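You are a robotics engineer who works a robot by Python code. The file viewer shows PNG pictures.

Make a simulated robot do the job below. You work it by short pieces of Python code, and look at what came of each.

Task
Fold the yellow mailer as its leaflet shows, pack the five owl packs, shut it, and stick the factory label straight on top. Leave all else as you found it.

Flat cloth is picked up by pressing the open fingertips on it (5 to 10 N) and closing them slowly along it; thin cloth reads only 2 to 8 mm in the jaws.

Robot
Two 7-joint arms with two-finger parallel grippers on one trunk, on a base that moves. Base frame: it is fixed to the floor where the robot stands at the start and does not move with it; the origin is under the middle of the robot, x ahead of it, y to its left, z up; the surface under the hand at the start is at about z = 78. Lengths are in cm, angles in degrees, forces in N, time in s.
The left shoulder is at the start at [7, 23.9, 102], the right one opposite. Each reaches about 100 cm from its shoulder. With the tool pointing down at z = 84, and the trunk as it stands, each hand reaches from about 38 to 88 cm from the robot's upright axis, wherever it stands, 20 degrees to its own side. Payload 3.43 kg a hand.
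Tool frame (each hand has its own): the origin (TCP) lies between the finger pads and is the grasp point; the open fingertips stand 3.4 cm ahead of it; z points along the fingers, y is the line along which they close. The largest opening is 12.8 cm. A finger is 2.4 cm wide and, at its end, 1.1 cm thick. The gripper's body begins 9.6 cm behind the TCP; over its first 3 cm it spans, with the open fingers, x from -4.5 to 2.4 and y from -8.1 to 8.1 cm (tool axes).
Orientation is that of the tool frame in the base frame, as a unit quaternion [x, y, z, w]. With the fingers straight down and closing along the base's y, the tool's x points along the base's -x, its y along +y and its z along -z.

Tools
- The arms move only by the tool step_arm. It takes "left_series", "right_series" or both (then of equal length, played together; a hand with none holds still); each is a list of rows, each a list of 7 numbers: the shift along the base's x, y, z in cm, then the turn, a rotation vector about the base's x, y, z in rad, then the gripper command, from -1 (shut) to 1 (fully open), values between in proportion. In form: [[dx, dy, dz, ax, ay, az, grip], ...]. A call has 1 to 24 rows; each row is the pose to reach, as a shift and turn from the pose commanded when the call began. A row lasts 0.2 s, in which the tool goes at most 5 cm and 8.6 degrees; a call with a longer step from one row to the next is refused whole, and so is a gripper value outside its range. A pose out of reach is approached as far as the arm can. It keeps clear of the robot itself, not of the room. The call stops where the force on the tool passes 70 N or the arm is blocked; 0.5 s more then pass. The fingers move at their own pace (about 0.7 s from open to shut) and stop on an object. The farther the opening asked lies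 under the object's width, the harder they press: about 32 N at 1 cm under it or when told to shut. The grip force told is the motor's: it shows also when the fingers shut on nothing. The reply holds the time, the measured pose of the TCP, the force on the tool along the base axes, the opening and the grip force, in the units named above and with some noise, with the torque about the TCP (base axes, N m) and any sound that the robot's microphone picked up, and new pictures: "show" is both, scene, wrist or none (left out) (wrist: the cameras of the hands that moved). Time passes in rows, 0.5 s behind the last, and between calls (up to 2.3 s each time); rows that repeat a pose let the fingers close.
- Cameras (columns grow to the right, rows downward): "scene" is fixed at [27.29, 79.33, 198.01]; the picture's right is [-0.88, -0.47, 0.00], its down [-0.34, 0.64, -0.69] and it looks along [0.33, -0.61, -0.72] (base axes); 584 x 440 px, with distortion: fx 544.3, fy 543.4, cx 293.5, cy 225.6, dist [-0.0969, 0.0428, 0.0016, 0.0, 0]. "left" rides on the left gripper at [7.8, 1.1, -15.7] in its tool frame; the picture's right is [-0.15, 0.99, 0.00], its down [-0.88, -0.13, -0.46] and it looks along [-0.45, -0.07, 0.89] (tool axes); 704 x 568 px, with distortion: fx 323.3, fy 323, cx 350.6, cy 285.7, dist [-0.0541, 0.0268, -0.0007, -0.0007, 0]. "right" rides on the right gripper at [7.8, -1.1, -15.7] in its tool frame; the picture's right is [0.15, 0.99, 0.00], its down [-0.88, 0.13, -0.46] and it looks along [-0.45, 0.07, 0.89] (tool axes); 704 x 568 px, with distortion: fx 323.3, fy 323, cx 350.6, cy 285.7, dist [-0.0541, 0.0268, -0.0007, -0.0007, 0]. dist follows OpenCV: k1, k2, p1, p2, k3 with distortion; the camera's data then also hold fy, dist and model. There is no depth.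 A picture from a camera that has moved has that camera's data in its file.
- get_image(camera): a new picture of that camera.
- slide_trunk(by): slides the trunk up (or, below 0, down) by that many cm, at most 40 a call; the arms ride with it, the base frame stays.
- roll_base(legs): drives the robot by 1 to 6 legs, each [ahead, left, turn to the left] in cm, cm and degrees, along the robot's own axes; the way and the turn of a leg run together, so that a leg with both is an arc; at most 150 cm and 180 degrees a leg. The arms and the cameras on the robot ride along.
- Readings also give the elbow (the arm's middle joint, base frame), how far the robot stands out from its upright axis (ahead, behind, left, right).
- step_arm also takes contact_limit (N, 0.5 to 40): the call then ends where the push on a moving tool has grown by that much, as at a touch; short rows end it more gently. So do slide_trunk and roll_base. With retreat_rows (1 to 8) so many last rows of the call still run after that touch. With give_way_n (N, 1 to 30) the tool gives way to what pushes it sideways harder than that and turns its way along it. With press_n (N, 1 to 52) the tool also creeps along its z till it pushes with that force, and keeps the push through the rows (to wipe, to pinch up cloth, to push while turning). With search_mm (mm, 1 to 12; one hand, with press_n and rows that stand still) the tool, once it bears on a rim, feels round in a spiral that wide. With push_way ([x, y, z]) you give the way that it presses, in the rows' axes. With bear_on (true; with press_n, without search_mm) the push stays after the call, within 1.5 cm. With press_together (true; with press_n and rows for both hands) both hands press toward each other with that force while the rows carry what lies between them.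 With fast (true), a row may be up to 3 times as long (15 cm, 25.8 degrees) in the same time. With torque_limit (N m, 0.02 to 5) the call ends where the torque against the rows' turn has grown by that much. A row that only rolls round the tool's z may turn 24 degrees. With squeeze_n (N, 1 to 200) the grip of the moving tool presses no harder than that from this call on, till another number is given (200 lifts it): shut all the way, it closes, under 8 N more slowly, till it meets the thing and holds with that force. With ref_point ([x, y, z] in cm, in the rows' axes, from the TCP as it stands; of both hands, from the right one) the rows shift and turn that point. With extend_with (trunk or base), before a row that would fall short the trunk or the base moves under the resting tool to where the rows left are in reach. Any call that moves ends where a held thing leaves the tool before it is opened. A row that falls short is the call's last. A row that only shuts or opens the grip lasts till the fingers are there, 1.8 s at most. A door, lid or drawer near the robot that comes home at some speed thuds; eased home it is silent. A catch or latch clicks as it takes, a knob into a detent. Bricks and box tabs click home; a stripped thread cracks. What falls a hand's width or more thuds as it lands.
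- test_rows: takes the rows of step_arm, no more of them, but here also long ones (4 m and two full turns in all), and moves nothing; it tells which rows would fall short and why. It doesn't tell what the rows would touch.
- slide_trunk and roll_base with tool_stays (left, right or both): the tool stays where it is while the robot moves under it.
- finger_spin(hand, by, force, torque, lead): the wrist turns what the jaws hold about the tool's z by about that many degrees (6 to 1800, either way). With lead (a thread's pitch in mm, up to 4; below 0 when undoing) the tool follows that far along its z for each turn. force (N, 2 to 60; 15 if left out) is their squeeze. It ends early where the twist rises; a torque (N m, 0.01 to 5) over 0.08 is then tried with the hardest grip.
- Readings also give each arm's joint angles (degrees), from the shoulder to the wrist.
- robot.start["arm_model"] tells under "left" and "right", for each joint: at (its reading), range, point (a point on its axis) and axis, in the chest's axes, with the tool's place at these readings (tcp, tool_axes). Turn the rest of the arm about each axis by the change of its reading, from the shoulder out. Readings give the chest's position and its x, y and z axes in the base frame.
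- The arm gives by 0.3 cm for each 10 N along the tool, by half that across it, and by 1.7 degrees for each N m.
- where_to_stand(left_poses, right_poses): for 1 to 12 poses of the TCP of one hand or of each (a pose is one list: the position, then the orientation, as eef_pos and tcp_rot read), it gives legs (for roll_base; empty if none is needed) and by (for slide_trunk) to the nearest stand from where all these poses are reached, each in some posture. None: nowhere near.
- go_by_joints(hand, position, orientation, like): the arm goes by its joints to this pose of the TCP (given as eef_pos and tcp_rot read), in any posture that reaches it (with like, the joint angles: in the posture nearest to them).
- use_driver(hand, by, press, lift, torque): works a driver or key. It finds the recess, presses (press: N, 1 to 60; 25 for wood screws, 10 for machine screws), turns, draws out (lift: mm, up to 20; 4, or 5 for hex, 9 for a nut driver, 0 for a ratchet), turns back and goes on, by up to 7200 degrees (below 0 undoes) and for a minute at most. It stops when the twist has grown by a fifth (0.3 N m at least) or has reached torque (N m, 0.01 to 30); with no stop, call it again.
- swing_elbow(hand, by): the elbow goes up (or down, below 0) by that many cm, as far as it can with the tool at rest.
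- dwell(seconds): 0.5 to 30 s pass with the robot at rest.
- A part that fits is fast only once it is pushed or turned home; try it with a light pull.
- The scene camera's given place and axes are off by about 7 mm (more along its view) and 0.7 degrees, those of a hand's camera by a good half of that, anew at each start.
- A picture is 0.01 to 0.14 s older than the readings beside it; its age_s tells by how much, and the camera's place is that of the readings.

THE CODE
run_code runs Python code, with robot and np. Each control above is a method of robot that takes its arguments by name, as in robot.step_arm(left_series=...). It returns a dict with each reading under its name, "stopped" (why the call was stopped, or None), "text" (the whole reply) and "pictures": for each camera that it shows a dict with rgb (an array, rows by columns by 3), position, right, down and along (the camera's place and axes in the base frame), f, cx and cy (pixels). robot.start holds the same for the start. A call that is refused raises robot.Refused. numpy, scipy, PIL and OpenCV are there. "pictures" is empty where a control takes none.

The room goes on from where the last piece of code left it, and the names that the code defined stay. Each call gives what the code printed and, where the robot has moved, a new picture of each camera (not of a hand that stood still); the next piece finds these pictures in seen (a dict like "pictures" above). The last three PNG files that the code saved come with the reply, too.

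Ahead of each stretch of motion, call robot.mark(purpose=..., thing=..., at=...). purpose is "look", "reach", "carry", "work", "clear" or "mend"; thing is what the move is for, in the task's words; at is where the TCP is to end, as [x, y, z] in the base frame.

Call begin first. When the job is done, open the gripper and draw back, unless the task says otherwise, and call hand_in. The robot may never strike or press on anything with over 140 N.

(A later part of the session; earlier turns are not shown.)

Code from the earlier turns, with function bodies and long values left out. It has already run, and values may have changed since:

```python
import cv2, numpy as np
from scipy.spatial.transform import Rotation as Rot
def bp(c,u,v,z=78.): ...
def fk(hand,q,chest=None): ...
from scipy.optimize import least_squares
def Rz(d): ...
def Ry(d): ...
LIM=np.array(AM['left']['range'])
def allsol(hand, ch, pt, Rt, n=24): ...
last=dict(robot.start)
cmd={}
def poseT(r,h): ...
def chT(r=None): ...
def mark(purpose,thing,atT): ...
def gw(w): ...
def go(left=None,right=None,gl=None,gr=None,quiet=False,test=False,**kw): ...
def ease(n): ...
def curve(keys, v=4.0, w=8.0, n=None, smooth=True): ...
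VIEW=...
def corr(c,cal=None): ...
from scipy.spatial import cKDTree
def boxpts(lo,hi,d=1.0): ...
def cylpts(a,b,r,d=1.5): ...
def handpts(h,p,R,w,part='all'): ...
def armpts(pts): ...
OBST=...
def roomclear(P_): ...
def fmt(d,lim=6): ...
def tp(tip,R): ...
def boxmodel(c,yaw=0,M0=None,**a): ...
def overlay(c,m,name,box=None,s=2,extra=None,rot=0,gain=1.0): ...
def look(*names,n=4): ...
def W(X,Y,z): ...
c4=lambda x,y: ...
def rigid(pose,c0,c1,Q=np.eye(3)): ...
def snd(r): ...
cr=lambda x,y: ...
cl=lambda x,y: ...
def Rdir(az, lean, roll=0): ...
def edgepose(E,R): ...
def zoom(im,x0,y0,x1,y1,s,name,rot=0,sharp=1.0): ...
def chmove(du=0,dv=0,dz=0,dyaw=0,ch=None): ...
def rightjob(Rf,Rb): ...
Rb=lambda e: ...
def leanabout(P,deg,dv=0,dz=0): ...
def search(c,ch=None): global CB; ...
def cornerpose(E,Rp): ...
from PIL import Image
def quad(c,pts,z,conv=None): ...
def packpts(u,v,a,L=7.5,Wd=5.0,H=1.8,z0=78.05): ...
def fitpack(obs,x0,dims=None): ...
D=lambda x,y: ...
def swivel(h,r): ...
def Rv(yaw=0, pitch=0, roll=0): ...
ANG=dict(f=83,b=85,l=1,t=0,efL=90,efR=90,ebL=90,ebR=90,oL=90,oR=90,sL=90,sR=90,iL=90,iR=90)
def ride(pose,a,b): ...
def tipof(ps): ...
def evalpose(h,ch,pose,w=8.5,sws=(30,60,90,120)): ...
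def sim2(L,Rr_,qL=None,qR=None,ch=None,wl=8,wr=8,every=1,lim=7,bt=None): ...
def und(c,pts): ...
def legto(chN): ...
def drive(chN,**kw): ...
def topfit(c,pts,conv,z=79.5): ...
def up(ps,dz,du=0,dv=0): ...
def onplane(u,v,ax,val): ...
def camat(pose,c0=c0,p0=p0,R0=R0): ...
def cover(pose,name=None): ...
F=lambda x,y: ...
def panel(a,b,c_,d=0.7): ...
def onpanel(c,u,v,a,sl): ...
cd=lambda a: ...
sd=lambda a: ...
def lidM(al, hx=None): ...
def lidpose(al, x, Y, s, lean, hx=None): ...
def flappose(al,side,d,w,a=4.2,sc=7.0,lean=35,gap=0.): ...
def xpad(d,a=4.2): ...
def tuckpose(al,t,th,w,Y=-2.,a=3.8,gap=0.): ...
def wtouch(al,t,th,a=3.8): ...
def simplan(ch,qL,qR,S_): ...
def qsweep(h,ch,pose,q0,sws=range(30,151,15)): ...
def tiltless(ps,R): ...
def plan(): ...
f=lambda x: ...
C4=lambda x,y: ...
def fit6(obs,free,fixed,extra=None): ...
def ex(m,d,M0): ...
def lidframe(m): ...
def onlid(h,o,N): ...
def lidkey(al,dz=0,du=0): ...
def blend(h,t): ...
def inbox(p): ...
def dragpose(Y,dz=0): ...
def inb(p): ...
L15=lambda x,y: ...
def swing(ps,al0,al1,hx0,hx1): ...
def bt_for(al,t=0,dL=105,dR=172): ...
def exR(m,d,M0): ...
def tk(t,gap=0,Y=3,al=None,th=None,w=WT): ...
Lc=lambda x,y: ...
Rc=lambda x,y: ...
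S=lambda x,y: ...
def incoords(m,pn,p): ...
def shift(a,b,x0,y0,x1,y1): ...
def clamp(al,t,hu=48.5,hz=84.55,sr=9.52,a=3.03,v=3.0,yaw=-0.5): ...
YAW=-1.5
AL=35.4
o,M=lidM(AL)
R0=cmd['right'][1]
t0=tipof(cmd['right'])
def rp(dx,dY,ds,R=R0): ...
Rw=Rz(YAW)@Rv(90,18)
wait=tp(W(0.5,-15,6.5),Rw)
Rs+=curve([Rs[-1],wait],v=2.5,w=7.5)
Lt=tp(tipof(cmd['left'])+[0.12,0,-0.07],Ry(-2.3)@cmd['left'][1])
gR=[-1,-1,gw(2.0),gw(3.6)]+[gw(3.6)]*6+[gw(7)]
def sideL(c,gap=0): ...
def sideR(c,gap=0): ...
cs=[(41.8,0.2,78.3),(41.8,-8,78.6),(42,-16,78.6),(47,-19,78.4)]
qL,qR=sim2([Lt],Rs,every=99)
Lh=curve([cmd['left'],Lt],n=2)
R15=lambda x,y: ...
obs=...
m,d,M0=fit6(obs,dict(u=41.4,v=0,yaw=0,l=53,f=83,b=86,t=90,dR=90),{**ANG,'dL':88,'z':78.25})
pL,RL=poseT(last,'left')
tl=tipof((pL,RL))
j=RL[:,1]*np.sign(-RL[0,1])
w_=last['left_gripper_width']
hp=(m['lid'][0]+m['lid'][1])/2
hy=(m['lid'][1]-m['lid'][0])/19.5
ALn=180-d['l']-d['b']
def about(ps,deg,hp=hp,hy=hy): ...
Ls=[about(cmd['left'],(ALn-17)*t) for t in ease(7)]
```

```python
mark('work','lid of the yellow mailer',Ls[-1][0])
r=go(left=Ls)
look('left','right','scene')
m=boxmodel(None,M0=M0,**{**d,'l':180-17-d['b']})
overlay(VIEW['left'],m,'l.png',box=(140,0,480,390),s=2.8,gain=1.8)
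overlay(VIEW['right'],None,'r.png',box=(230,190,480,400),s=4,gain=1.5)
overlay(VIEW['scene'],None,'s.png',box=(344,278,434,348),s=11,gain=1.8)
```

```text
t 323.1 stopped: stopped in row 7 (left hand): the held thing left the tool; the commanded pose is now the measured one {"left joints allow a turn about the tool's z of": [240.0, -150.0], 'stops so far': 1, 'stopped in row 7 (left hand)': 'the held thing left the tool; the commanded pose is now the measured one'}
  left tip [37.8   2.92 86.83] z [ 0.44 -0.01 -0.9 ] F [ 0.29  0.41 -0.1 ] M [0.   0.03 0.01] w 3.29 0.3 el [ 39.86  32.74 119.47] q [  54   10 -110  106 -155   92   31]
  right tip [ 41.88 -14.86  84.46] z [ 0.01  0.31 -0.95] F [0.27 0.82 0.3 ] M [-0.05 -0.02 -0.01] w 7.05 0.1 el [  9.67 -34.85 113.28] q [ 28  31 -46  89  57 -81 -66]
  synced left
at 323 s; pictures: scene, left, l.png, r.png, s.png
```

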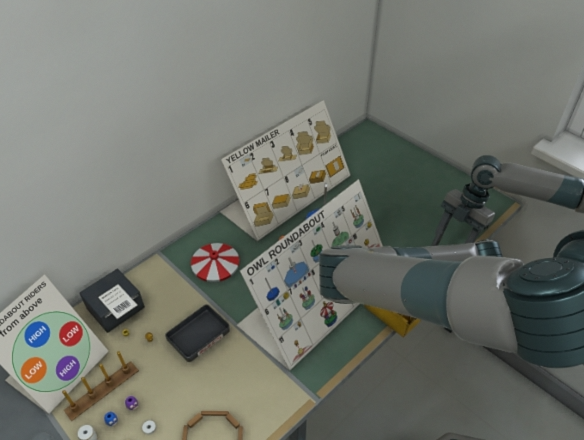

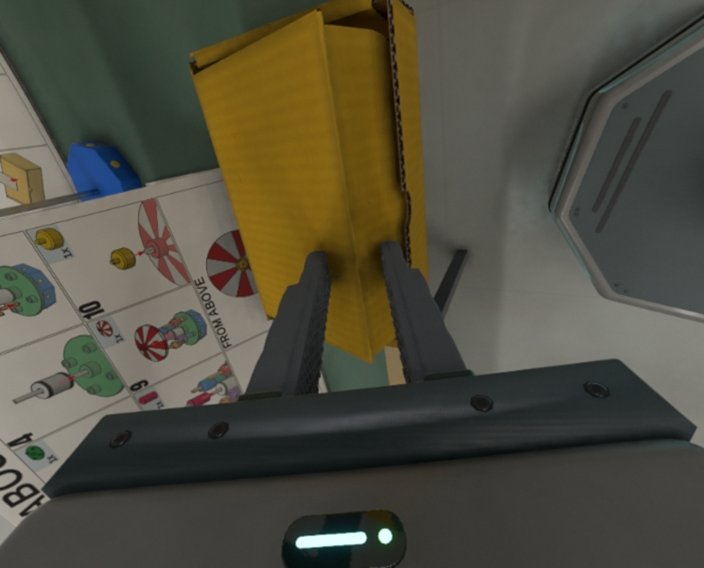

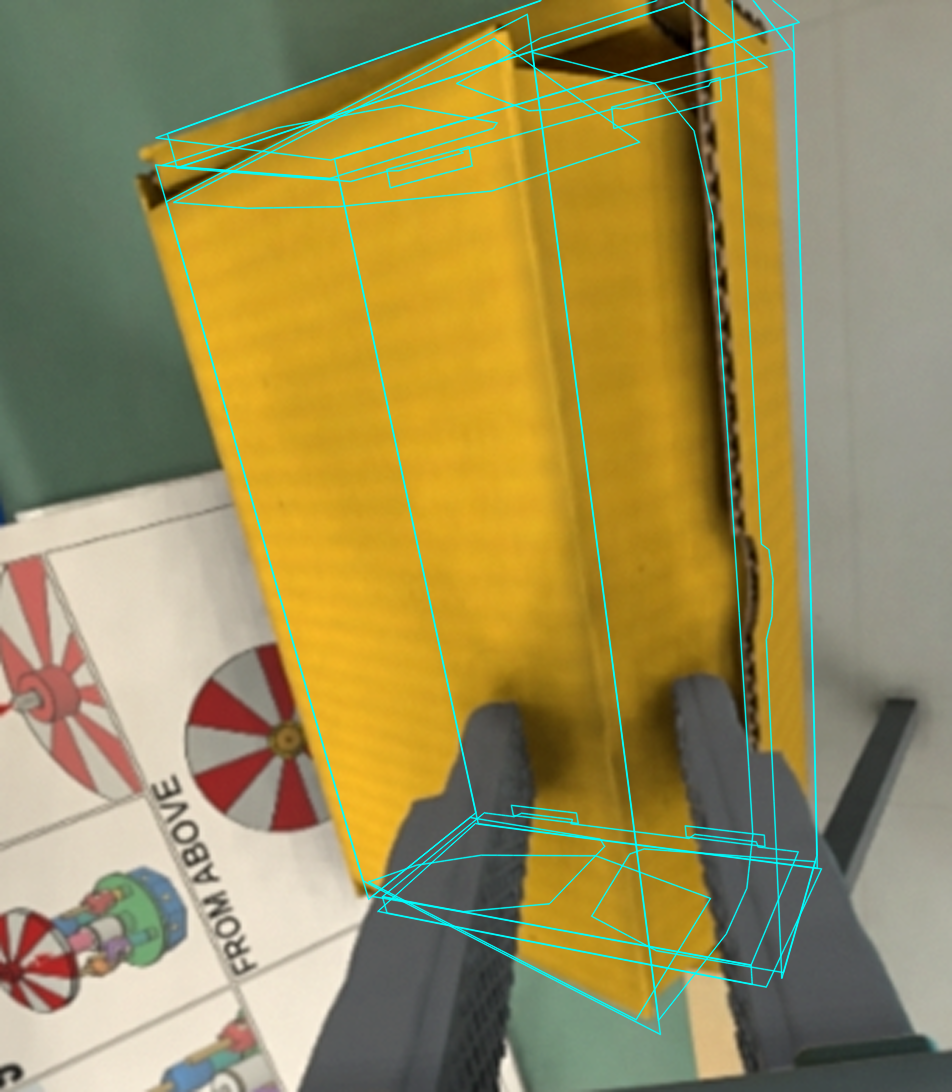

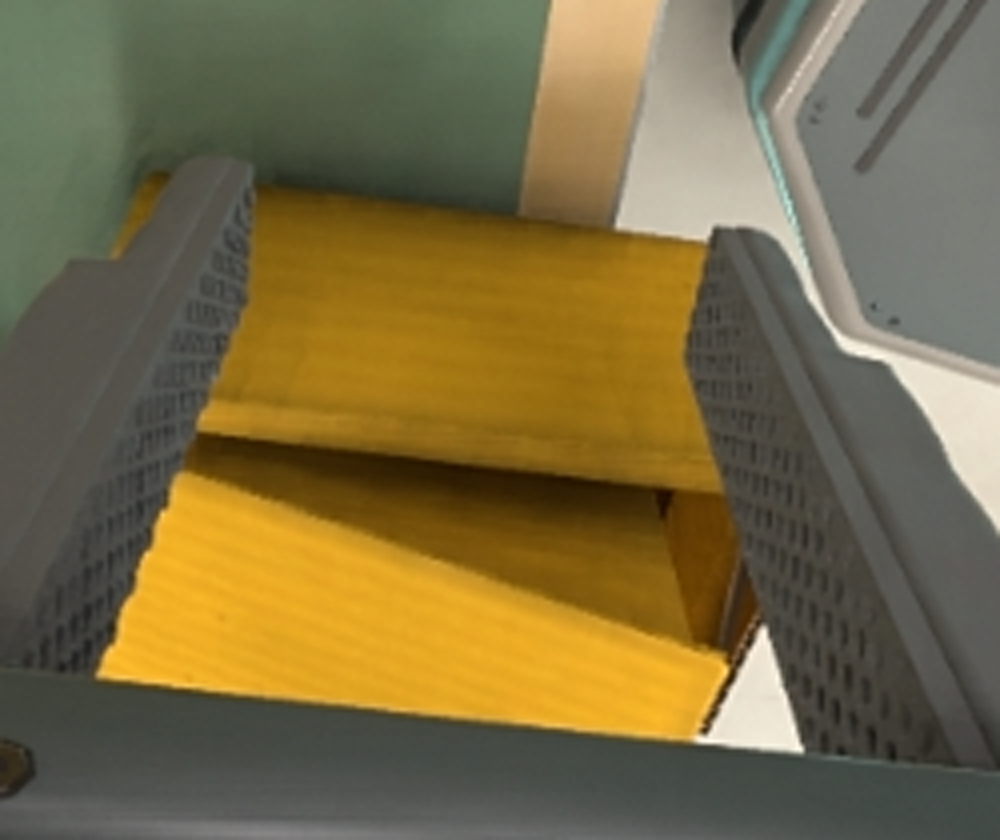

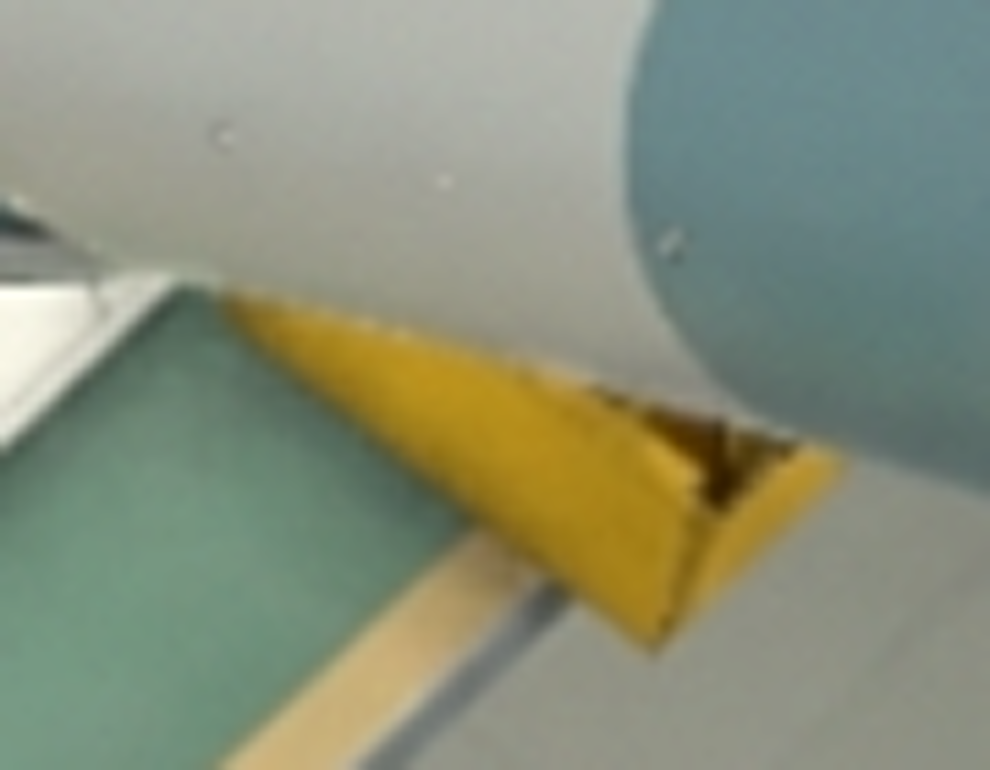

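```python
R4=lambda x,y:(230+(x+.5)/4-.5,190+(y+.5)/4-.5)
obs=[('left','back',3,Lc(143,178)),('left','lid',0,Lc(154,210)),('left','lid',3,Lc(503,30)),('left','lid',2,Lc(646,1018)),('left','back',2,Lc(358,890)),('left','oR',2,Lc(145,155)),('left','front',7,Lc(738,540)),('left','front',3,Lc(748,660)),
('right','oR',1,R4(152,177)),('right','lid',3,R4(725,655)),
('scene','oL',0,S(655,655)),('scene','front',2,S(710,512))]
m,d,M0=fit6(obs,dict(u=41.4,v=0,yaw=0,l=53,f=83,b=86),{**ANG,'dL':88,'z':78.25,'t':90,'dR':95})
for k in ('base','lid'): print(k,m[k])
Mi=np.linalg.inv(M0)
pL,RL=poseT(last,'left'); tl=tipof((pL,RL)); j=RL[:,1]*np.sign(-RL[0,1]); w_=last['left_gripper_width']
print('alpha',180-d['l']-d['b'],'front edge',inbox(tl+w_/2*j),'rear edge in lid',incoords(m,'lid',tl-w_/2*j),inbox(tl-w_/2*j),'crease',inbox(m['lid'][2]))
overlay(VIEW['left'],m,'l.png',box=(140,0,480,390),s=2.8,gain=1.8)
overlay(VIEW['right'],m,'r.png',box=(230,190,480,400),s=4,gain=1.5)
```

```text
{'u': 42.19, 'v': 0.34, 'yaw': -1.21, 'l': 80.67, 'f': 85.28, 'b': 84.1} res [-1.9 -0.2 -1.9  1.2  1.3  1.9  0.8  0.9 -0.7  3.1  0.1 -2.6  0.6  2.1 -0.7 -6.9  0.  -0.2  0.2  2.4 -1.3  1.3  0.1  0.3] []
base [[ 35.3  -10.52  78.25]
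 [ 48.62 -10.8   78.25]
 [ 49.08  11.19  78.25]
 [ 35.77  11.48  78.25]]
lid [[49.29 -9.57 84.49]
 [49.7   9.93 84.49]
 [37.22 10.19 87.89]
 [36.81 -9.3  87.89]]
alpha 15.231811626967968 front edge [-5.92  2.48  7.85] rear edge in lid [-0.26  2.5  10.72] [-2.97  2.5   9.31] crease [-5.18  9.75  9.64]
at 323 s; pictures: l.png, r.png
```

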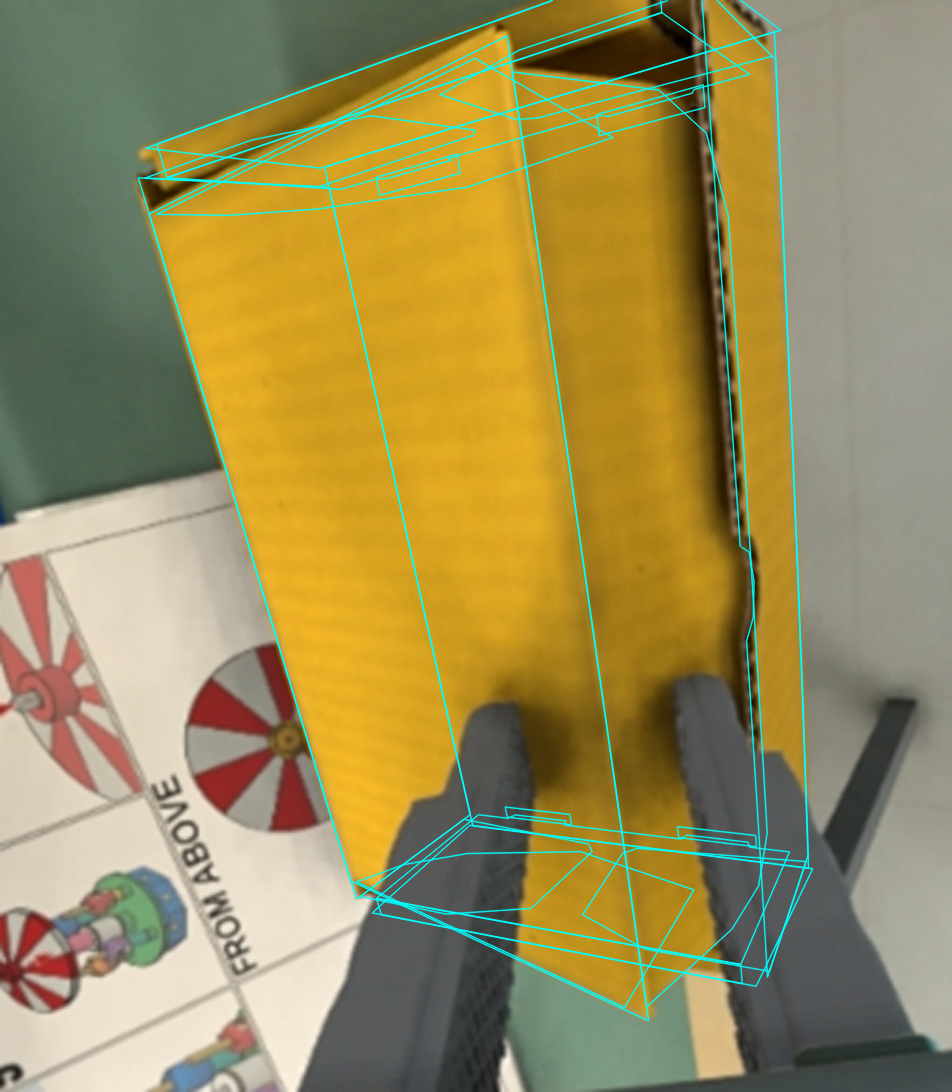

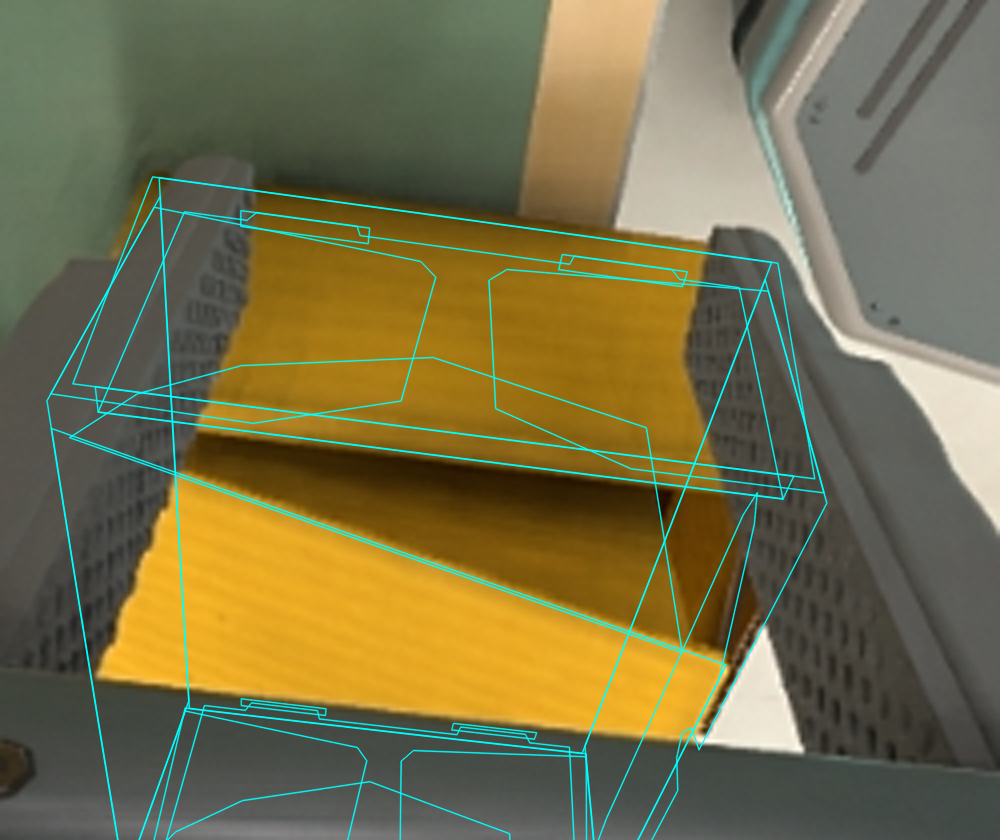

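```python
CB=np.array([42.15,0.3,78.25]); YAW=-1.2; HX=7.25; HZ=6.24
def presspose(al,s=8.8,gap=0,th=0,w=7.0,Y=2.0):
    PB=W(HX-s*cd(al)+(0.15+gap)*sd(al),Y,HZ+s*sd(al)+(0.15+gap)*cd(al)); R=Rz(YAW)@Ry(-th)@Rv(90,0); j=R[:,1]*np.sign(-R[0,1])
    return tp(PB+w/2*j,R)
A=curve([cmd['left'],presspose(15.5,9.6,0.9,13,5.6),presspose(15.5,8.8,0.6,2)],n=5)
B=[presspose(a,th=t) for a,t in ((14,0),(9.5,0),(5,0),(1.5,0),(-1,0),(-2.5,0))]
for p in A+B: print(tipof(p))
mark('work','lid of the yellow mailer',B[-1][0])
r=go(left=A+B,gl=[gw(3.6),gw(4.4),gw(5.4),gw(6.3),gw(7)],contact_limit=12)
look('left','right','scene')
overlay(VIEW['left'],None,'l.png',s=1.5,gain=1.5)
overlay(VIEW['right'],None,'r.png',box=(230,190,480,400),s=4,gain=1.5)
overlay(VIEW['scene'],None,'s.png',box=(344,278,434,348),s=11,gain=1.8)
```

```text
[37.79  2.73 87.05]
[37.77  2.46 87.36]
[37.73  2.39 87.44]
[37.69  2.39 87.45]
[37.67  2.39 87.44]
[37.44  2.4  86.76]
[37.29  2.4  86.09]
[37.19  2.4  85.41]
[37.15  2.41 84.87]
[37.14  2.41 84.49]
[37.14  2.41 84.26]
t 326.0 stopped: None {"left joints allow a turn about the tool's z of": [200.0, -200.0], 'stops so far': 1}
  left tip [37.31  2.11 84.38] z [ 0.  0. -1.] F [-1.64  0.53  3.4 ] M [-0.01 -0.11  0.02] w 6.98 0.1 el [ 41.08  34.89 120.68] q [  55   13  -99   95 -127   77   10]
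  right tip [ 41.85 -14.88  84.48] z [ 0.01  0.31 -0.95] F [ 0.47 -0.17  1.4 ] M [-0.03 -0.02 -0.02] w 7.05 0.0 el [  9.68 -34.56 113.18] q [ 28  31 -46  89  57 -81 -66]
at 326 s; pictures: scene, left, l.png, r.png, s.png
```

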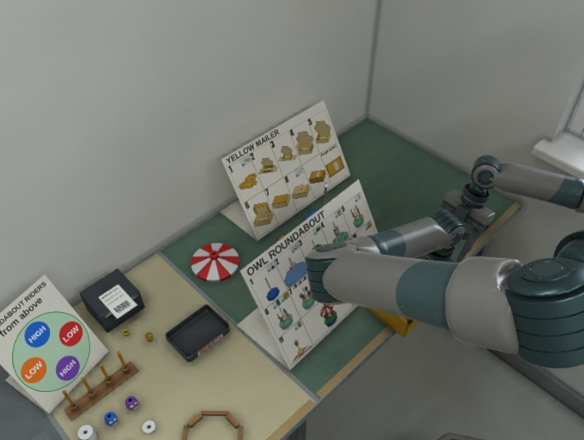

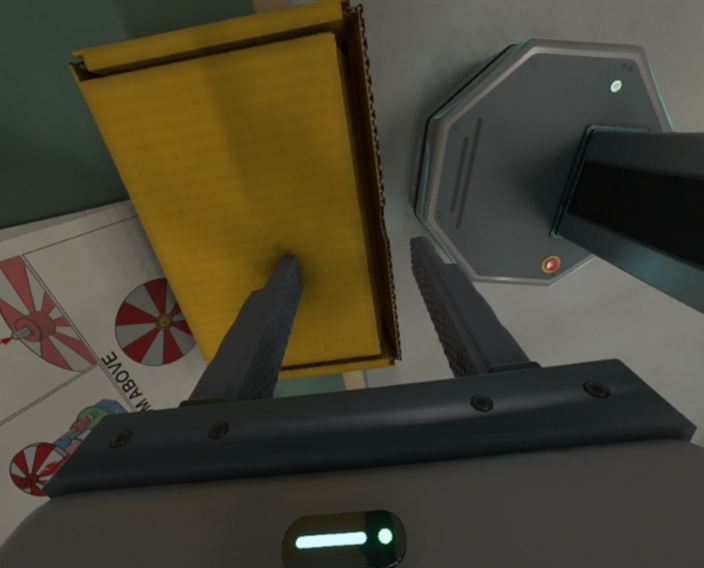

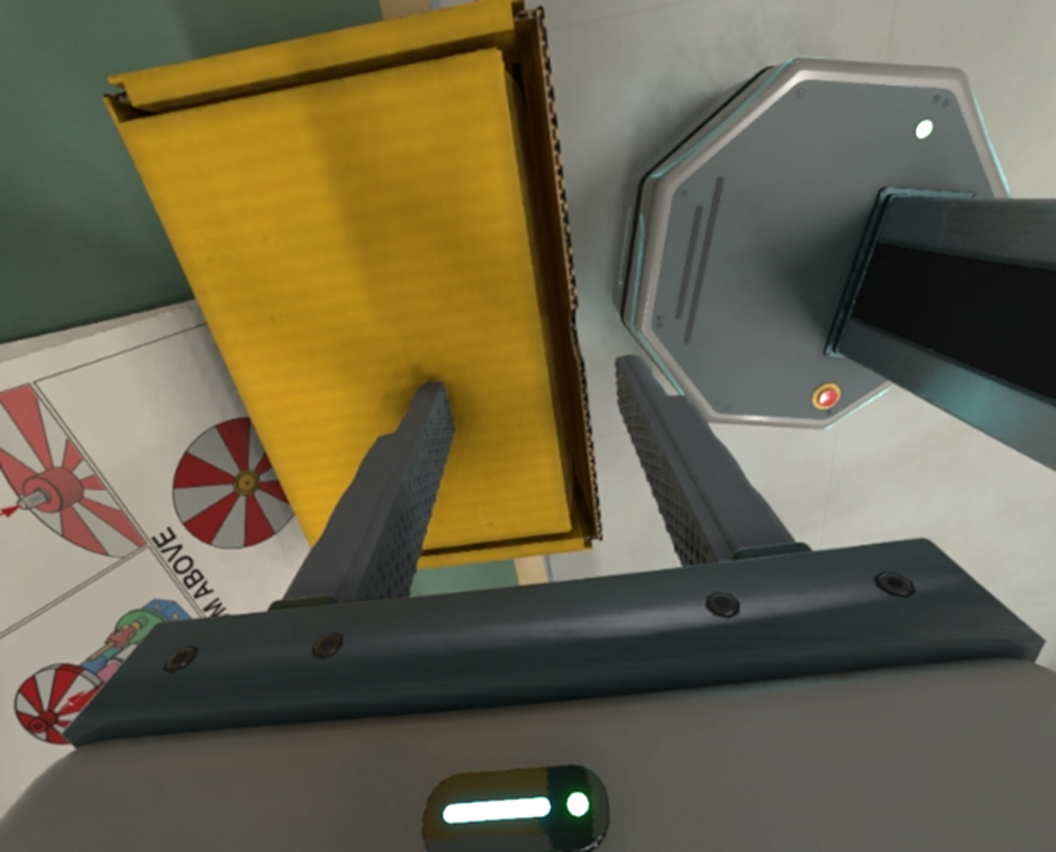

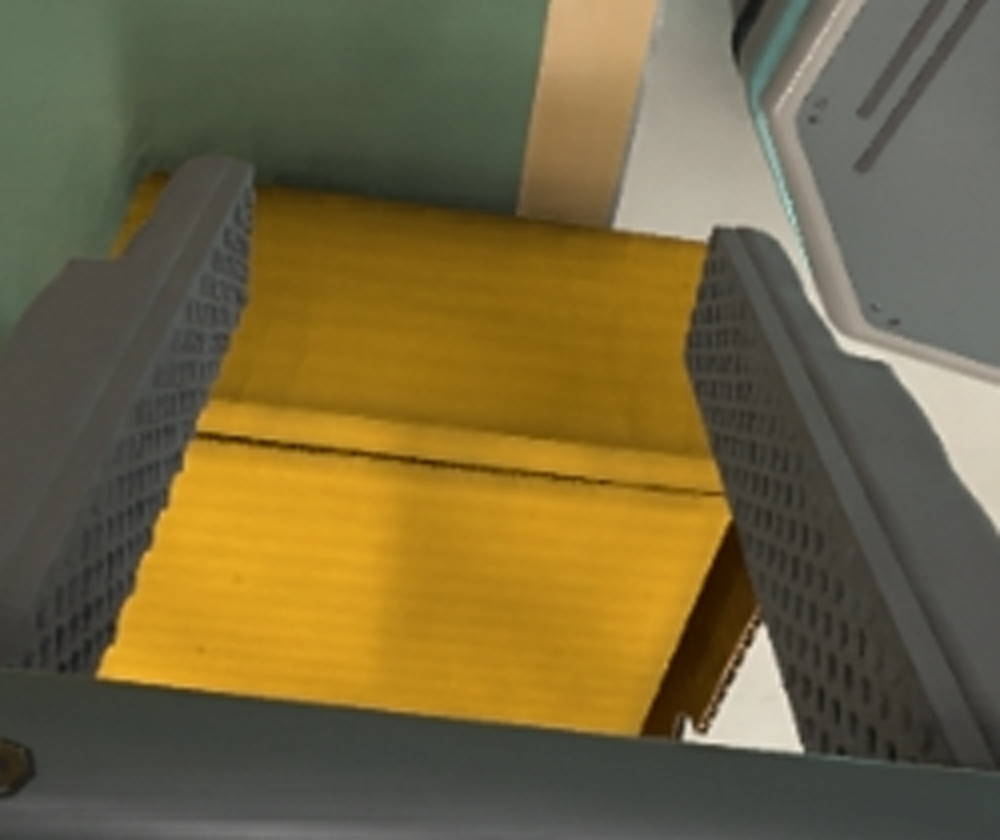

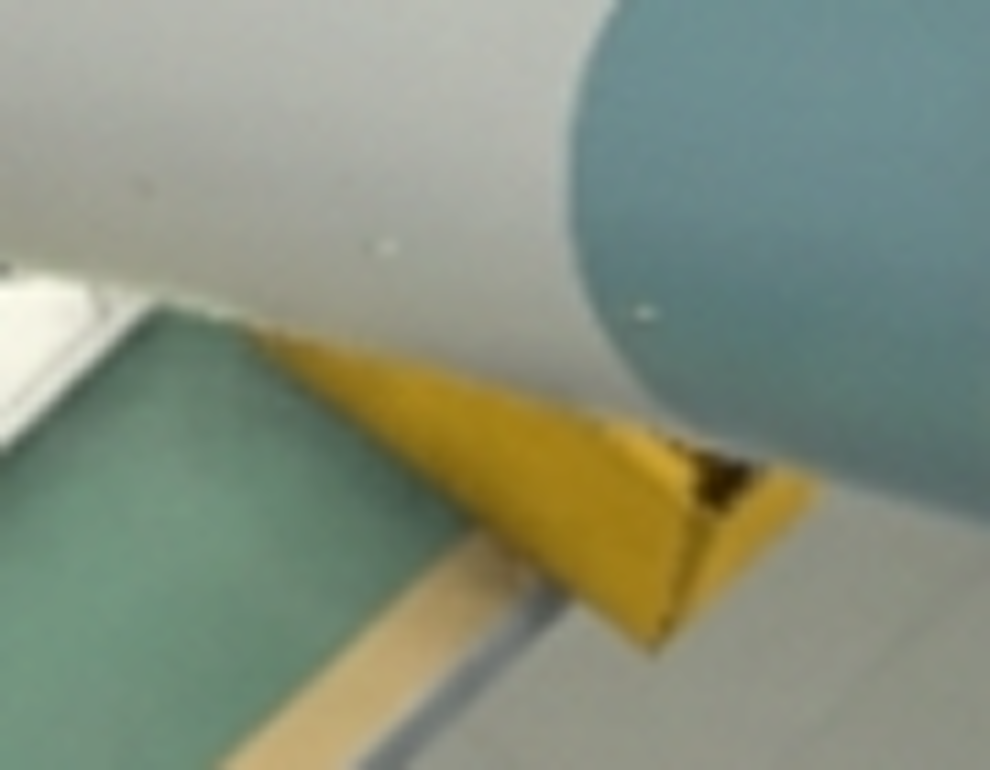

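```python
ch=chT(); print(fk('left',np.array(last['left_joint angles']),ch)[2])
Image.fromarray(VIEW['scene']['rgb'].astype(np.uint8)).resize((1168,880),Image.LANCZOS).save('s.png')
```

```text
[[  4.06  28.63 145.74]
 [  5.8   36.04 145.74]
 [ 16.45  36.59 138.56]
 [ 40.87  34.75 120.94]
 [ 41.38  24.34 116.71]
 [ 36.84   2.47 111.72]
 [ 36.86   2.46 106.22]]
at 326 s; pictures: s.png
```

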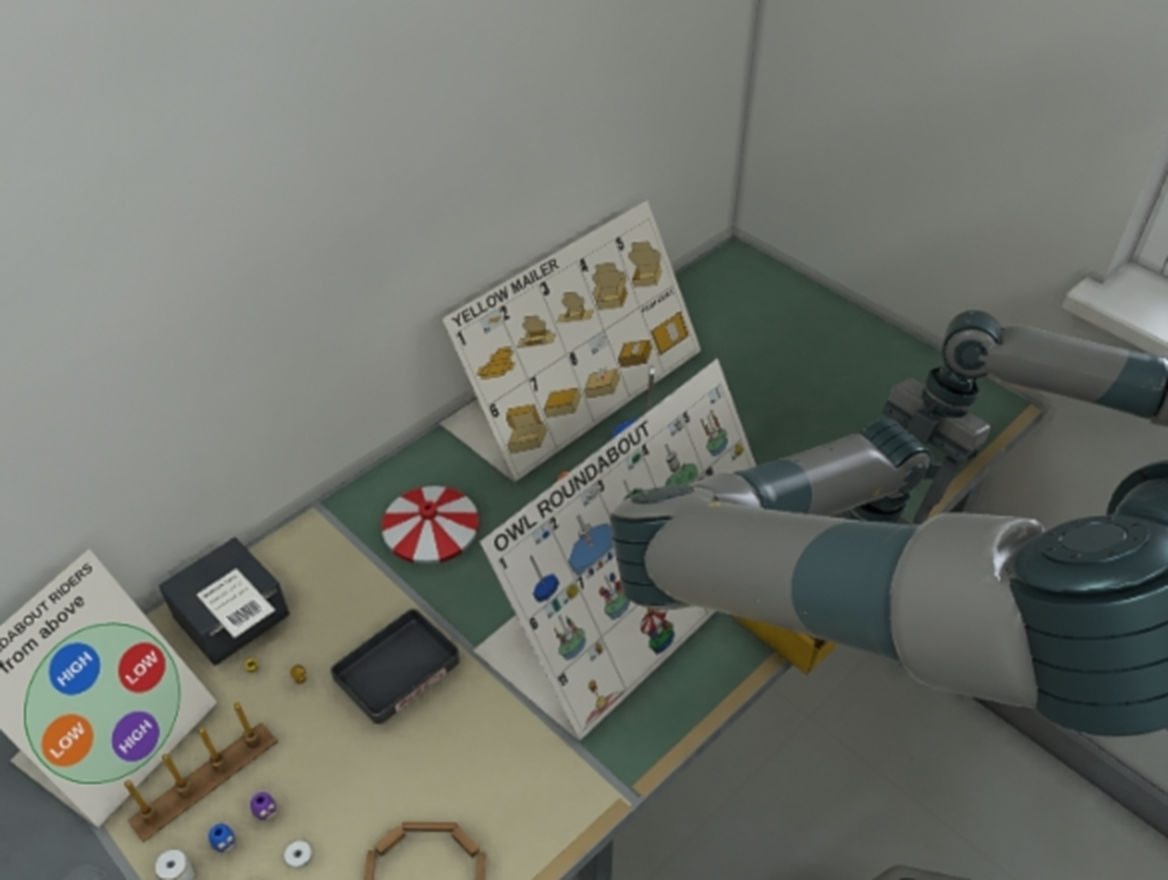

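```python
cS=corr(VIEW['scene']); H2=lambda x,y:((x+.5)/2-.5,(y+.5)/2-.5)
for nm,x,y,z in (('rack r near',276,738,79.5),('rack r far',262,724,79.5),('rack l',140,835,79.5),('peg1 base',253,738,79.5),('peg1 top',238,705,85.5),('gold',298,674,79.5),('yellow',251,665,78.8),('tray',333,672,80.5),('tray',378,716,80.5),('tray',458,652,80.5),('tray',413,610,80.5),('ring',405,826,79),('ring',452,826,79),('ring',480,860,79),('white',298,853,79),('purple',262,805,79.5),('riders',215,703,78)):
    print(nm,bp(cS,*H2(x,y),z))
print(OBST.keys())
zoom(VIEW['scene']['rgb'],70,260,160,345,11,'s.png',sharp=0.6)
```

```text
rack r near [74.57 64.85 79.5 ]
rack r far [77.38 65.03 79.5 ]
rack l [74.95 83.3  79.5 ]
peg1 base [76.52 66.9  79.5 ]
peg1 top [77.69 66.64 85.5 ]
gold [80.27 57.72 79.5 ]
yellow [86.06 61.21 78.8 ]
tray [76.78 54.57 80.5 ]
tray [67.84 54.28 80.5 ]
tray [68.14 41.33 80.5 ]
tray [77.25 41.39 80.5 ]
ring [55.08 60.39 79.  ]
ring [51.34 56.5  79.  ]
ring [46.05 56.84 79.  ]
white [60.91 71.18 79.  ]
purple [68.38 70.96 79.5 ]
riders [85.   67.48 78.  ]
dict_keys(['owlleaf', 'yleaf', 'pole', 'workcard', 'largeowls', 'glue', 'riders'])
at 326 s; pictures: s.png
```

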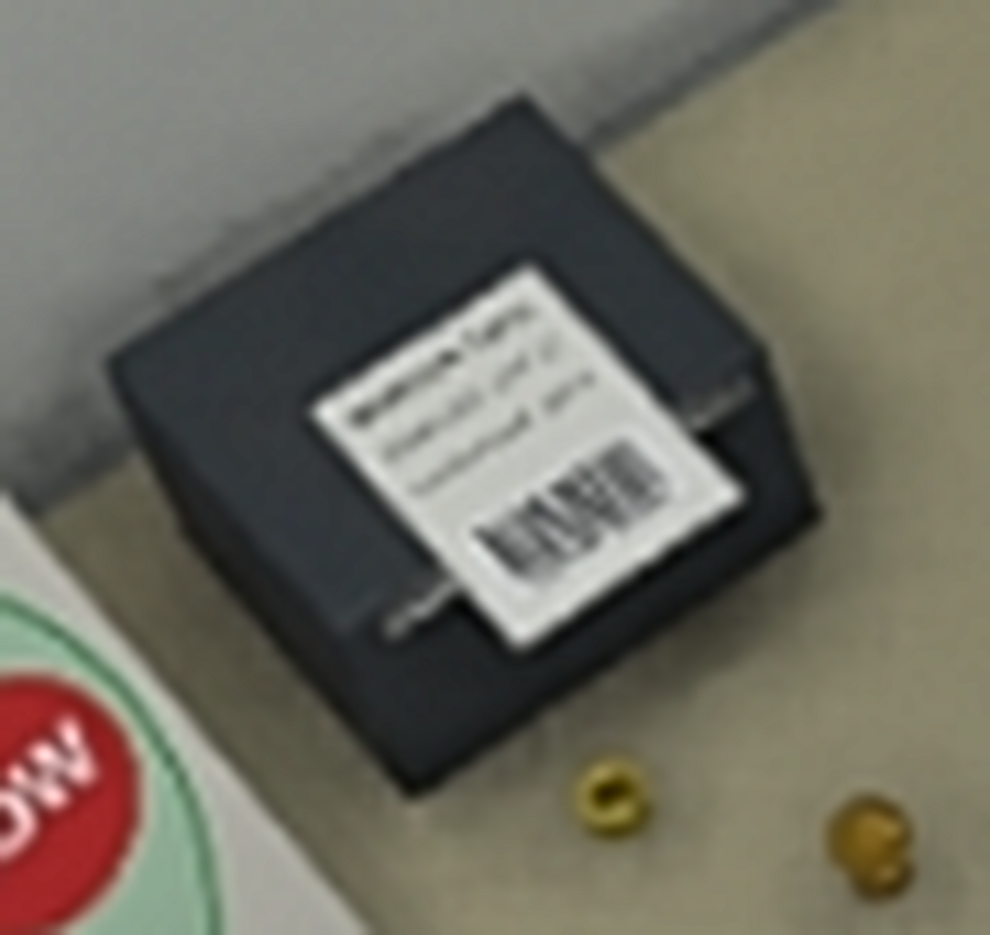

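```python
OBST['rack']=cKDTree(np.concatenate([boxpts([74.5,64.8,78],[77.6,83.5,79.7])]+[cylpts(np.array([76.3,v_,79.]),np.array([76.3,v_,87.]),0.5,1) for v_ in (66.9,71.8,76.7,81.5)]))
OBST['tray']=cKDTree(boxpts([67.8,41.2,78],[77.3,54.7,80.7]))
OBST['gold']=cKDTree(np.concatenate([boxpts([79.3,56.7,78],[81.5,58.9,80.8]),boxpts([85.2,60.3,78],[87,62.1,79.6])]))
OBST['disp']=cKDTree(boxpts([89.6,52.9,78],[100.6,64.5,84.7]))
def Rh(p,yaw=0,cam=-1): return Rz(yaw)@Ry(-(90-p))@Rv(90 if cam<0 else -90,0)
print(Rh(12))
def allq(h,ch,pose,sws=(15,30,45,60,75,90,105)):
    out=[]; so={s[0]:s[1] for s in allsol(h,ch,*pose)}
    if not so: return out
    for br,q0 in ((1,[40,30,-60,60,-150,30,60]),(1,[40,30,-60,60,150,30,-120]),(-1,[40,30,-60,60,20,-30,-100]),(-1,[40,30,-60,60,-20,-30,-60])):
        for sw in sws:
            def f(q):
                pp,RR,pts,_=fk(h,q,ch); return np.r_[pp-pose[0],20*Rot.from_matrix(pose[1]@RR.T).as_rotvec(),0.05*(pts[3]-so[sw])]
            r=least_squares(f,q0); q=(r.x+180)%360-180
            if r.cost<0.05 and not any(s==sw and np.abs(q-qq).max()<3 for s,qq,_ in out): out.append((sw,q,so[sw]))
    return sorted(out,key=lambda a:(np.sign(a[1][5]),a[0]))
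def showq(h,ch,pose,**k):
    for sw,q,el in allq(h,ch,pose,**k):
        mg=np.minimum(q-LIM[:,0],LIM[:,1]-q); A=armpts(fk(h,q,ch)[2]); dd=roomclear(A); kk=min(dd,key=dd.get)
        print('  sw',sw,np.round(q).astype(int),'margin q%d %.0f'%(mg.argmin()+1,mg.min()),'el',np.round(el),kk,'%.0f'%dd[kk])
pick=tp([88.0,58.67,84.9],Rh(12))
print(fmt(roomclear(handpts('left',*pick,2.5)),6))
for dz in (-20,-30):
    print('trunk',dz); showq('left',chmove(dz=dz),pick,sws=(30,60,90,120))
print('stick, present stand')
for dz in (-20,):
  for c,yaw in (((48,-19),0),((58,-20),-20)):
    st=tp(np.r_[c,86.5]+Rz(yaw)@[-3.2,-2.16,0],Rh(18,yaw)); print(dz,c,yaw); showq('left',chmove(dz=dz),st,sws=(30,60,90,120))
```

```text
[[-0.   -0.21  0.98]
 [-1.    0.    0.  ]
 [-0.   -0.98 -0.21]]
{'table': 3.3, 'rack': 2.4, 'tray': 1.6, 'gold': 2.4, 'disp': 1.9}
trunk -20
  sw 30 [ 24  31   6  60  53 -13  62] margin q2 54 el [28. 54. 94.] table 7
  sw 60 [ 26  44 -23  60 -27  -7 168] margin q7 4 el [29. 60. 99.] table 7
  sw 90 [  40   54  -60   60  -56  -19 -137] margin q7 35 el [ 32.  64. 106.] table 8
  sw 120 [  62   55 -106   60  -51  -33 -115] margin q3 41 el [ 36.  63. 112.] table 8
  sw 30 [  24   31    6   60 -127   13 -118] margin q5 37 el [28. 54. 94.] table 7
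  sw 60 [ 26  44 -23  60 153   7 -12] margin q5 11 el [29. 60. 99.] table 7
  sw 90 [ 40  54 -60  60 124  19  43] margin q5 40 el [ 32.  64. 106.] table 8
  sw 120 [  62   55 -106   60  129   33   65] margin q5 35 el [ 36.  63. 112.] table 8
trunk -30
  sw 30 [ 24  34   7  74  33 -26  86] margin q2 57 el [28. 56. 85.] table 3
  sw 60 [ 27  50 -20  74   8 -19 136] margin q7 36 el [28. 64. 92.] table 7
  sw 90 [  45   62  -61   74  -25  -22 -165] margin q7 7 el [ 31.  68. 101.] table 7
  sw 120 [  80   63 -117   74  -37  -33 -127] margin q3 30 el [ 35.  67. 110.] table 8
  sw 30 [  24   34    7   74 -147   26  -94] margin q5 17 el [28. 56. 85.] table 3
  sw 60 [  27   50  -20   74 -172   19  -44] margin q5 -8 el [28. 64. 92.] table 7
  sw 90 [ 45  62 -61  74 155  22  15] margin q5 9 el [ 31.  68. 101.] table 7
  sw 120 [  80   63 -117   74  143   33   53] margin q5 21 el [ 35.  67. 110.] table 8
stick, present stand
-20 (48, -19) 0
  sw 30 [ 31 -23 -79  71 -46 -98 174] margin q7 -2 el [21. 13. 93.] table 16
  sw 60 [  47  -22  -99   71  -19 -108 -169] margin q2 1 el [29. 11. 99.] table 16
  sw 90 [  63  -27 -118   71   11 -110 -149] margin q2 -4 el [ 32.   7. 108.] table 20
  sw 120 [  78  -36 -136   71   39 -102 -131] margin q2 -13 el [ 31.   2. 116.] table 21
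  sw 30 [ 31 -23 -79  71 134  98  -6] margin q2 0 el [21. 13. 93.] table 16
  sw 60 [ 47 -22 -99  71 161 108  11] margin q2 1 el [29. 11. 99.] table 16
  sw 90 [  63  -27 -118   71 -169  110   31] margin q5 -5 el [ 32.   7. 108.] table 20
  sw 120 [  78  -36 -136   71 -141  102   49] margin q2 -13 el [ 31.   2. 116.] table 21
-20 (58, -20) -20
  sw 30 [ 31  -9 -68  82 -40 -71 160] margin q7 12 el [26. 21. 91.] table 11
  sw 60 [ 49  -6 -90  82 -23 -82 179] margin q7 -7 el [35. 21. 98.] table 13
  sw 90 [  66  -10 -113   82   -4  -88 -160] margin q7 12 el [ 40.  18. 107.] table 14
  sw 120 [  81  -19 -133   82   15  -85 -138] margin q2 4 el [ 40.  11. 117.] table 14
  sw 30 [ 31  -9 -68  82 140  71 -20] margin q2 14 el [26. 21. 91.] table 11
  sw 60 [ 49  -6 -90  82 157  82  -1] margin q5 7 el [35. 21. 98.] table 13
  sw 90 [  66  -10 -113   82  176   88   20] margin q5 -12 el [ 40.  18. 107.] table 14
  sw 120 [  81  -19 -133   82 -165   85   42] margin q5 -1 el [ 40.  11. 117.] table 14
at 326 s; pictures: none, as the robot has not moved
```

```python
def qB(h,ch,pose,sw,q0=(40,10,-70,70,-20,-60,10)):
    so={s[0]:s[1] for s in allsol(h,ch,*pose)}
    if not so: return None
    def f(q):
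        pp,RR,pts,_=fk(h,q,ch); return np.r_[pp-pose[0],20*Rot.from_matrix(pose[1]@RR.T).as_rotvec(),0.05*(pts[3]-so[sw])]
    return least_squares(f,q0).x
def rep(h,ch,pose,sws=(45,60,75,90),q0=(40,10,-70,70,-20,-60,10)):
    s=''
    for sw in sws:
        q=qB(h,ch,pose,sw,q0)
        if q is None: return 'out of reach'
        mg=np.minimum(q-LIM[:,0],LIM[:,1]-q); s+=f' | {sw}: {np.round(q).astype(int).tolist()} m{mg.min():.0f}'
    return s
pick=tp([88.0,58.67,84.9],Rh(10,-5,1))
print(fmt(roomclear(handpts('left',*pick,2.5)),7))
for dy in (0,-15):
  for dz in (-16,-22,-30):
    print('pick',dy,dz,rep('left',chmove(dz=dz,dyaw=dy),pick,(45,75,105),(40,40,-50,60,-30,-20,20)))
for dy in (0,-15):
  for dz in (-18,-28):
    for c,yaw in (((50,-19),0),((54,-19),0),((54,-19),-10),((54,-20),-20)):
        st=tp(np.r_[c,86.5]+Rz(yaw)@[-3.2,-2.16,0],Rh(18,yaw-5,1)); print(dy,dz,c,yaw,rep('left',chmove(dz=dz,dyaw=dy),st,(45,60,90)))
```

```text
{'table': 2.8, 'rack': 2.8, 'tray': 0.8, 'gold': 2.2, 'disp': 1.7}
pick 0 -16  | 45: [27, 36, -9, 46, -34, 11, -21] m44 | 75: [33, 45, -41, 46, 54, 14, -83] m44 | 105: [46, 50, -79, 46, -88, -26, 86] m44
pick 0 -22  | 45: [24, 39, -6, 59, 84, -9, -137] m35 | 75: [31, 51, -38, 59, -85, -8, 58] m57 | 105: [50, 58, -81, 59, -72, -24, 70] m57
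pick 0 -30  | 45: [24, 43, -4, 71, 48, -17, -97] m66 | 75: [32, 57, -36, 71, -17, -10, -8] m69 | 105: [59, 65, -86, 71, -52, -22, 52] m61
pick -15 -16  | 45: [4, 40, 20, 56, -54, 12, -2] m54 | 75: [2, 53, -6, 56, -129, -12, 97] m35 | 105: [11, 64, -41, 56, -89, -27, 82] m54
pick -15 -22  | 45: [1, 42, 24, 68, -98, 12, 44] m65 | 75: [-4, 56, 1, 68, -87, -6, 57] m62 | 105: [5, 70, -33, 68, -74, -24, 69] m66
pick -15 -30  | 45: [-2, 45, 28, 78, 55, -20, -104] m64 | 75: [-11, 61, 10, 78, -9, -9, -18] m55 | 105: [-7, 78, -19, 78, -56, -22, 53] m59
0 -18 (50, -19) 0  | 45: [38, -18, -88, 72, -34, -97, 1] m5 | 60: [47, -18, -98, 72, -21, -101, 10] m5 | 90: [62, -23, -118, 72, 6, -104, 29] m-0
0 -18 (54, -19) 0  | 45: [40, -17, -85, 69, -34, -92, 0] m6 | 60: [48, -17, -95, 69, -22, -96, 9] m6 | 90: [63, -21, -116, 69, 4, -99, 27] m2
0 -18 (54, -19) -10  | 45: [38, -10, -84, 80, -34, -85, -5] m13 | 60: [47, -10, -95, 80, -24, -90, 4] m13 | 90: [64, -14, -116, 80, -2, -95, 25] m9
0 -18 (54, -20) -20  | 45: [37, -5, -82, 87, -33, -76, -11] m18 | 60: [46, -4, -94, 87, -25, -81, -1] m19 | 90: [64, -9, -116, 87, -8, -88, 21] m14
0 -28 (50, -19) 0  | 45: [43, -18, -83, 84, -32, -105, -10] m5 | 60: [53, -18, -92, 84, -19, -110, 1] m5 | 90: [71, -22, -110, 84, 10, -112, 24] m1
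0 -28 (54, -19) 0  | 45: [45, -17, -80, 81, -31, -100, -10] m6 | 60: [54, -16, -90, 81, -19, -105, 0] m7 | 90: [71, -19, -109, 81, 9, -107, 22] m4
0 -28 (54, -19) -10  | 45: [43, -11, -80, 91, -30, -94, -16] m12 | 60: [53, -10, -89, 91, -19, -99, -5] m13 | 90: [72, -13, -109, 91, 4, -102, 19] m10
0 -28 (54, -20) -20  | 45: [42, -5, -78, 98, -27, -85, -21] m18 | 60: [52, -4, -88, 98, -19, -90, -9] m19 | 90: [72, -7, -109, 98, -1, -94, 15] m16
-15 -18 (50, -19) 0  | 45: [38, -5, -81, 84, -36, -106, 0] m9 | 60: [47, -5, -92, 84, -22, -111, 10] m4 | 90: [64, -9, -115, 84, 7, -114, 34] m1
-15 -18 (54, -19) 0  | 45: [39, -4, -77, 82, -35, -101, -1] m14 | 60: [47, -3, -89, 82, -23, -106, 9] m9 | 90: [64, -6, -112, 82, 5, -110, 31] m5
-15 -18 (54, -19) -10  | 45: [36, 3, -77, 91, -36, -94, -6] m21 | 60: [46, 4, -89, 91, -26, -100, 4] m15 | 90: [64, 0, -113, 91, -2, -105, 28] m10
-15 -18 (54, -20) -20  | 45: [34, 8, -75, 97, -35, -84, -11] m31 | 60: [44, 9, -87, 97, -28, -90, 0] m25 | 90: [64, 6, -113, 97, -9, -98, 23] m17
-15 -28 (50, -19) 0  | 45: [43, -6, -77, 95, -35, -114, -11] m1 | 60: [53, -4, -87, 95, -21, -120, 1] m-5 | 90: [72, -7, -108, 95, 12, -122, 29] m-7
-15 -28 (54, -19) 0  | 45: [44, -4, -73, 93, -34, -109, -12] m6 | 60: [53, -2, -84, 93, -20, -115, 0] m0 | 90: [72, -4, -107, 93, 10, -117, 27] m-2
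-15 -28 (54, -19) -10  | 45: [41, 2, -73, 102, -32, -102, -16] m13 | 60: [51, 4, -84, 102, -22, -108, -4] m7 | 90: [72, 2, -107, 102, 4, -112, 23] m3
-15 -28 (54, -20) -20  | 45: [39, 7, -71, 108, -30, -93, -21] m22 | 60: [50, 9, -83, 108, -21, -99, -9] m16 | 90: [71, 7, -107, 108, -2, -104, 18] m11
at 326 s; pictures: none, as the robot has not moved
```

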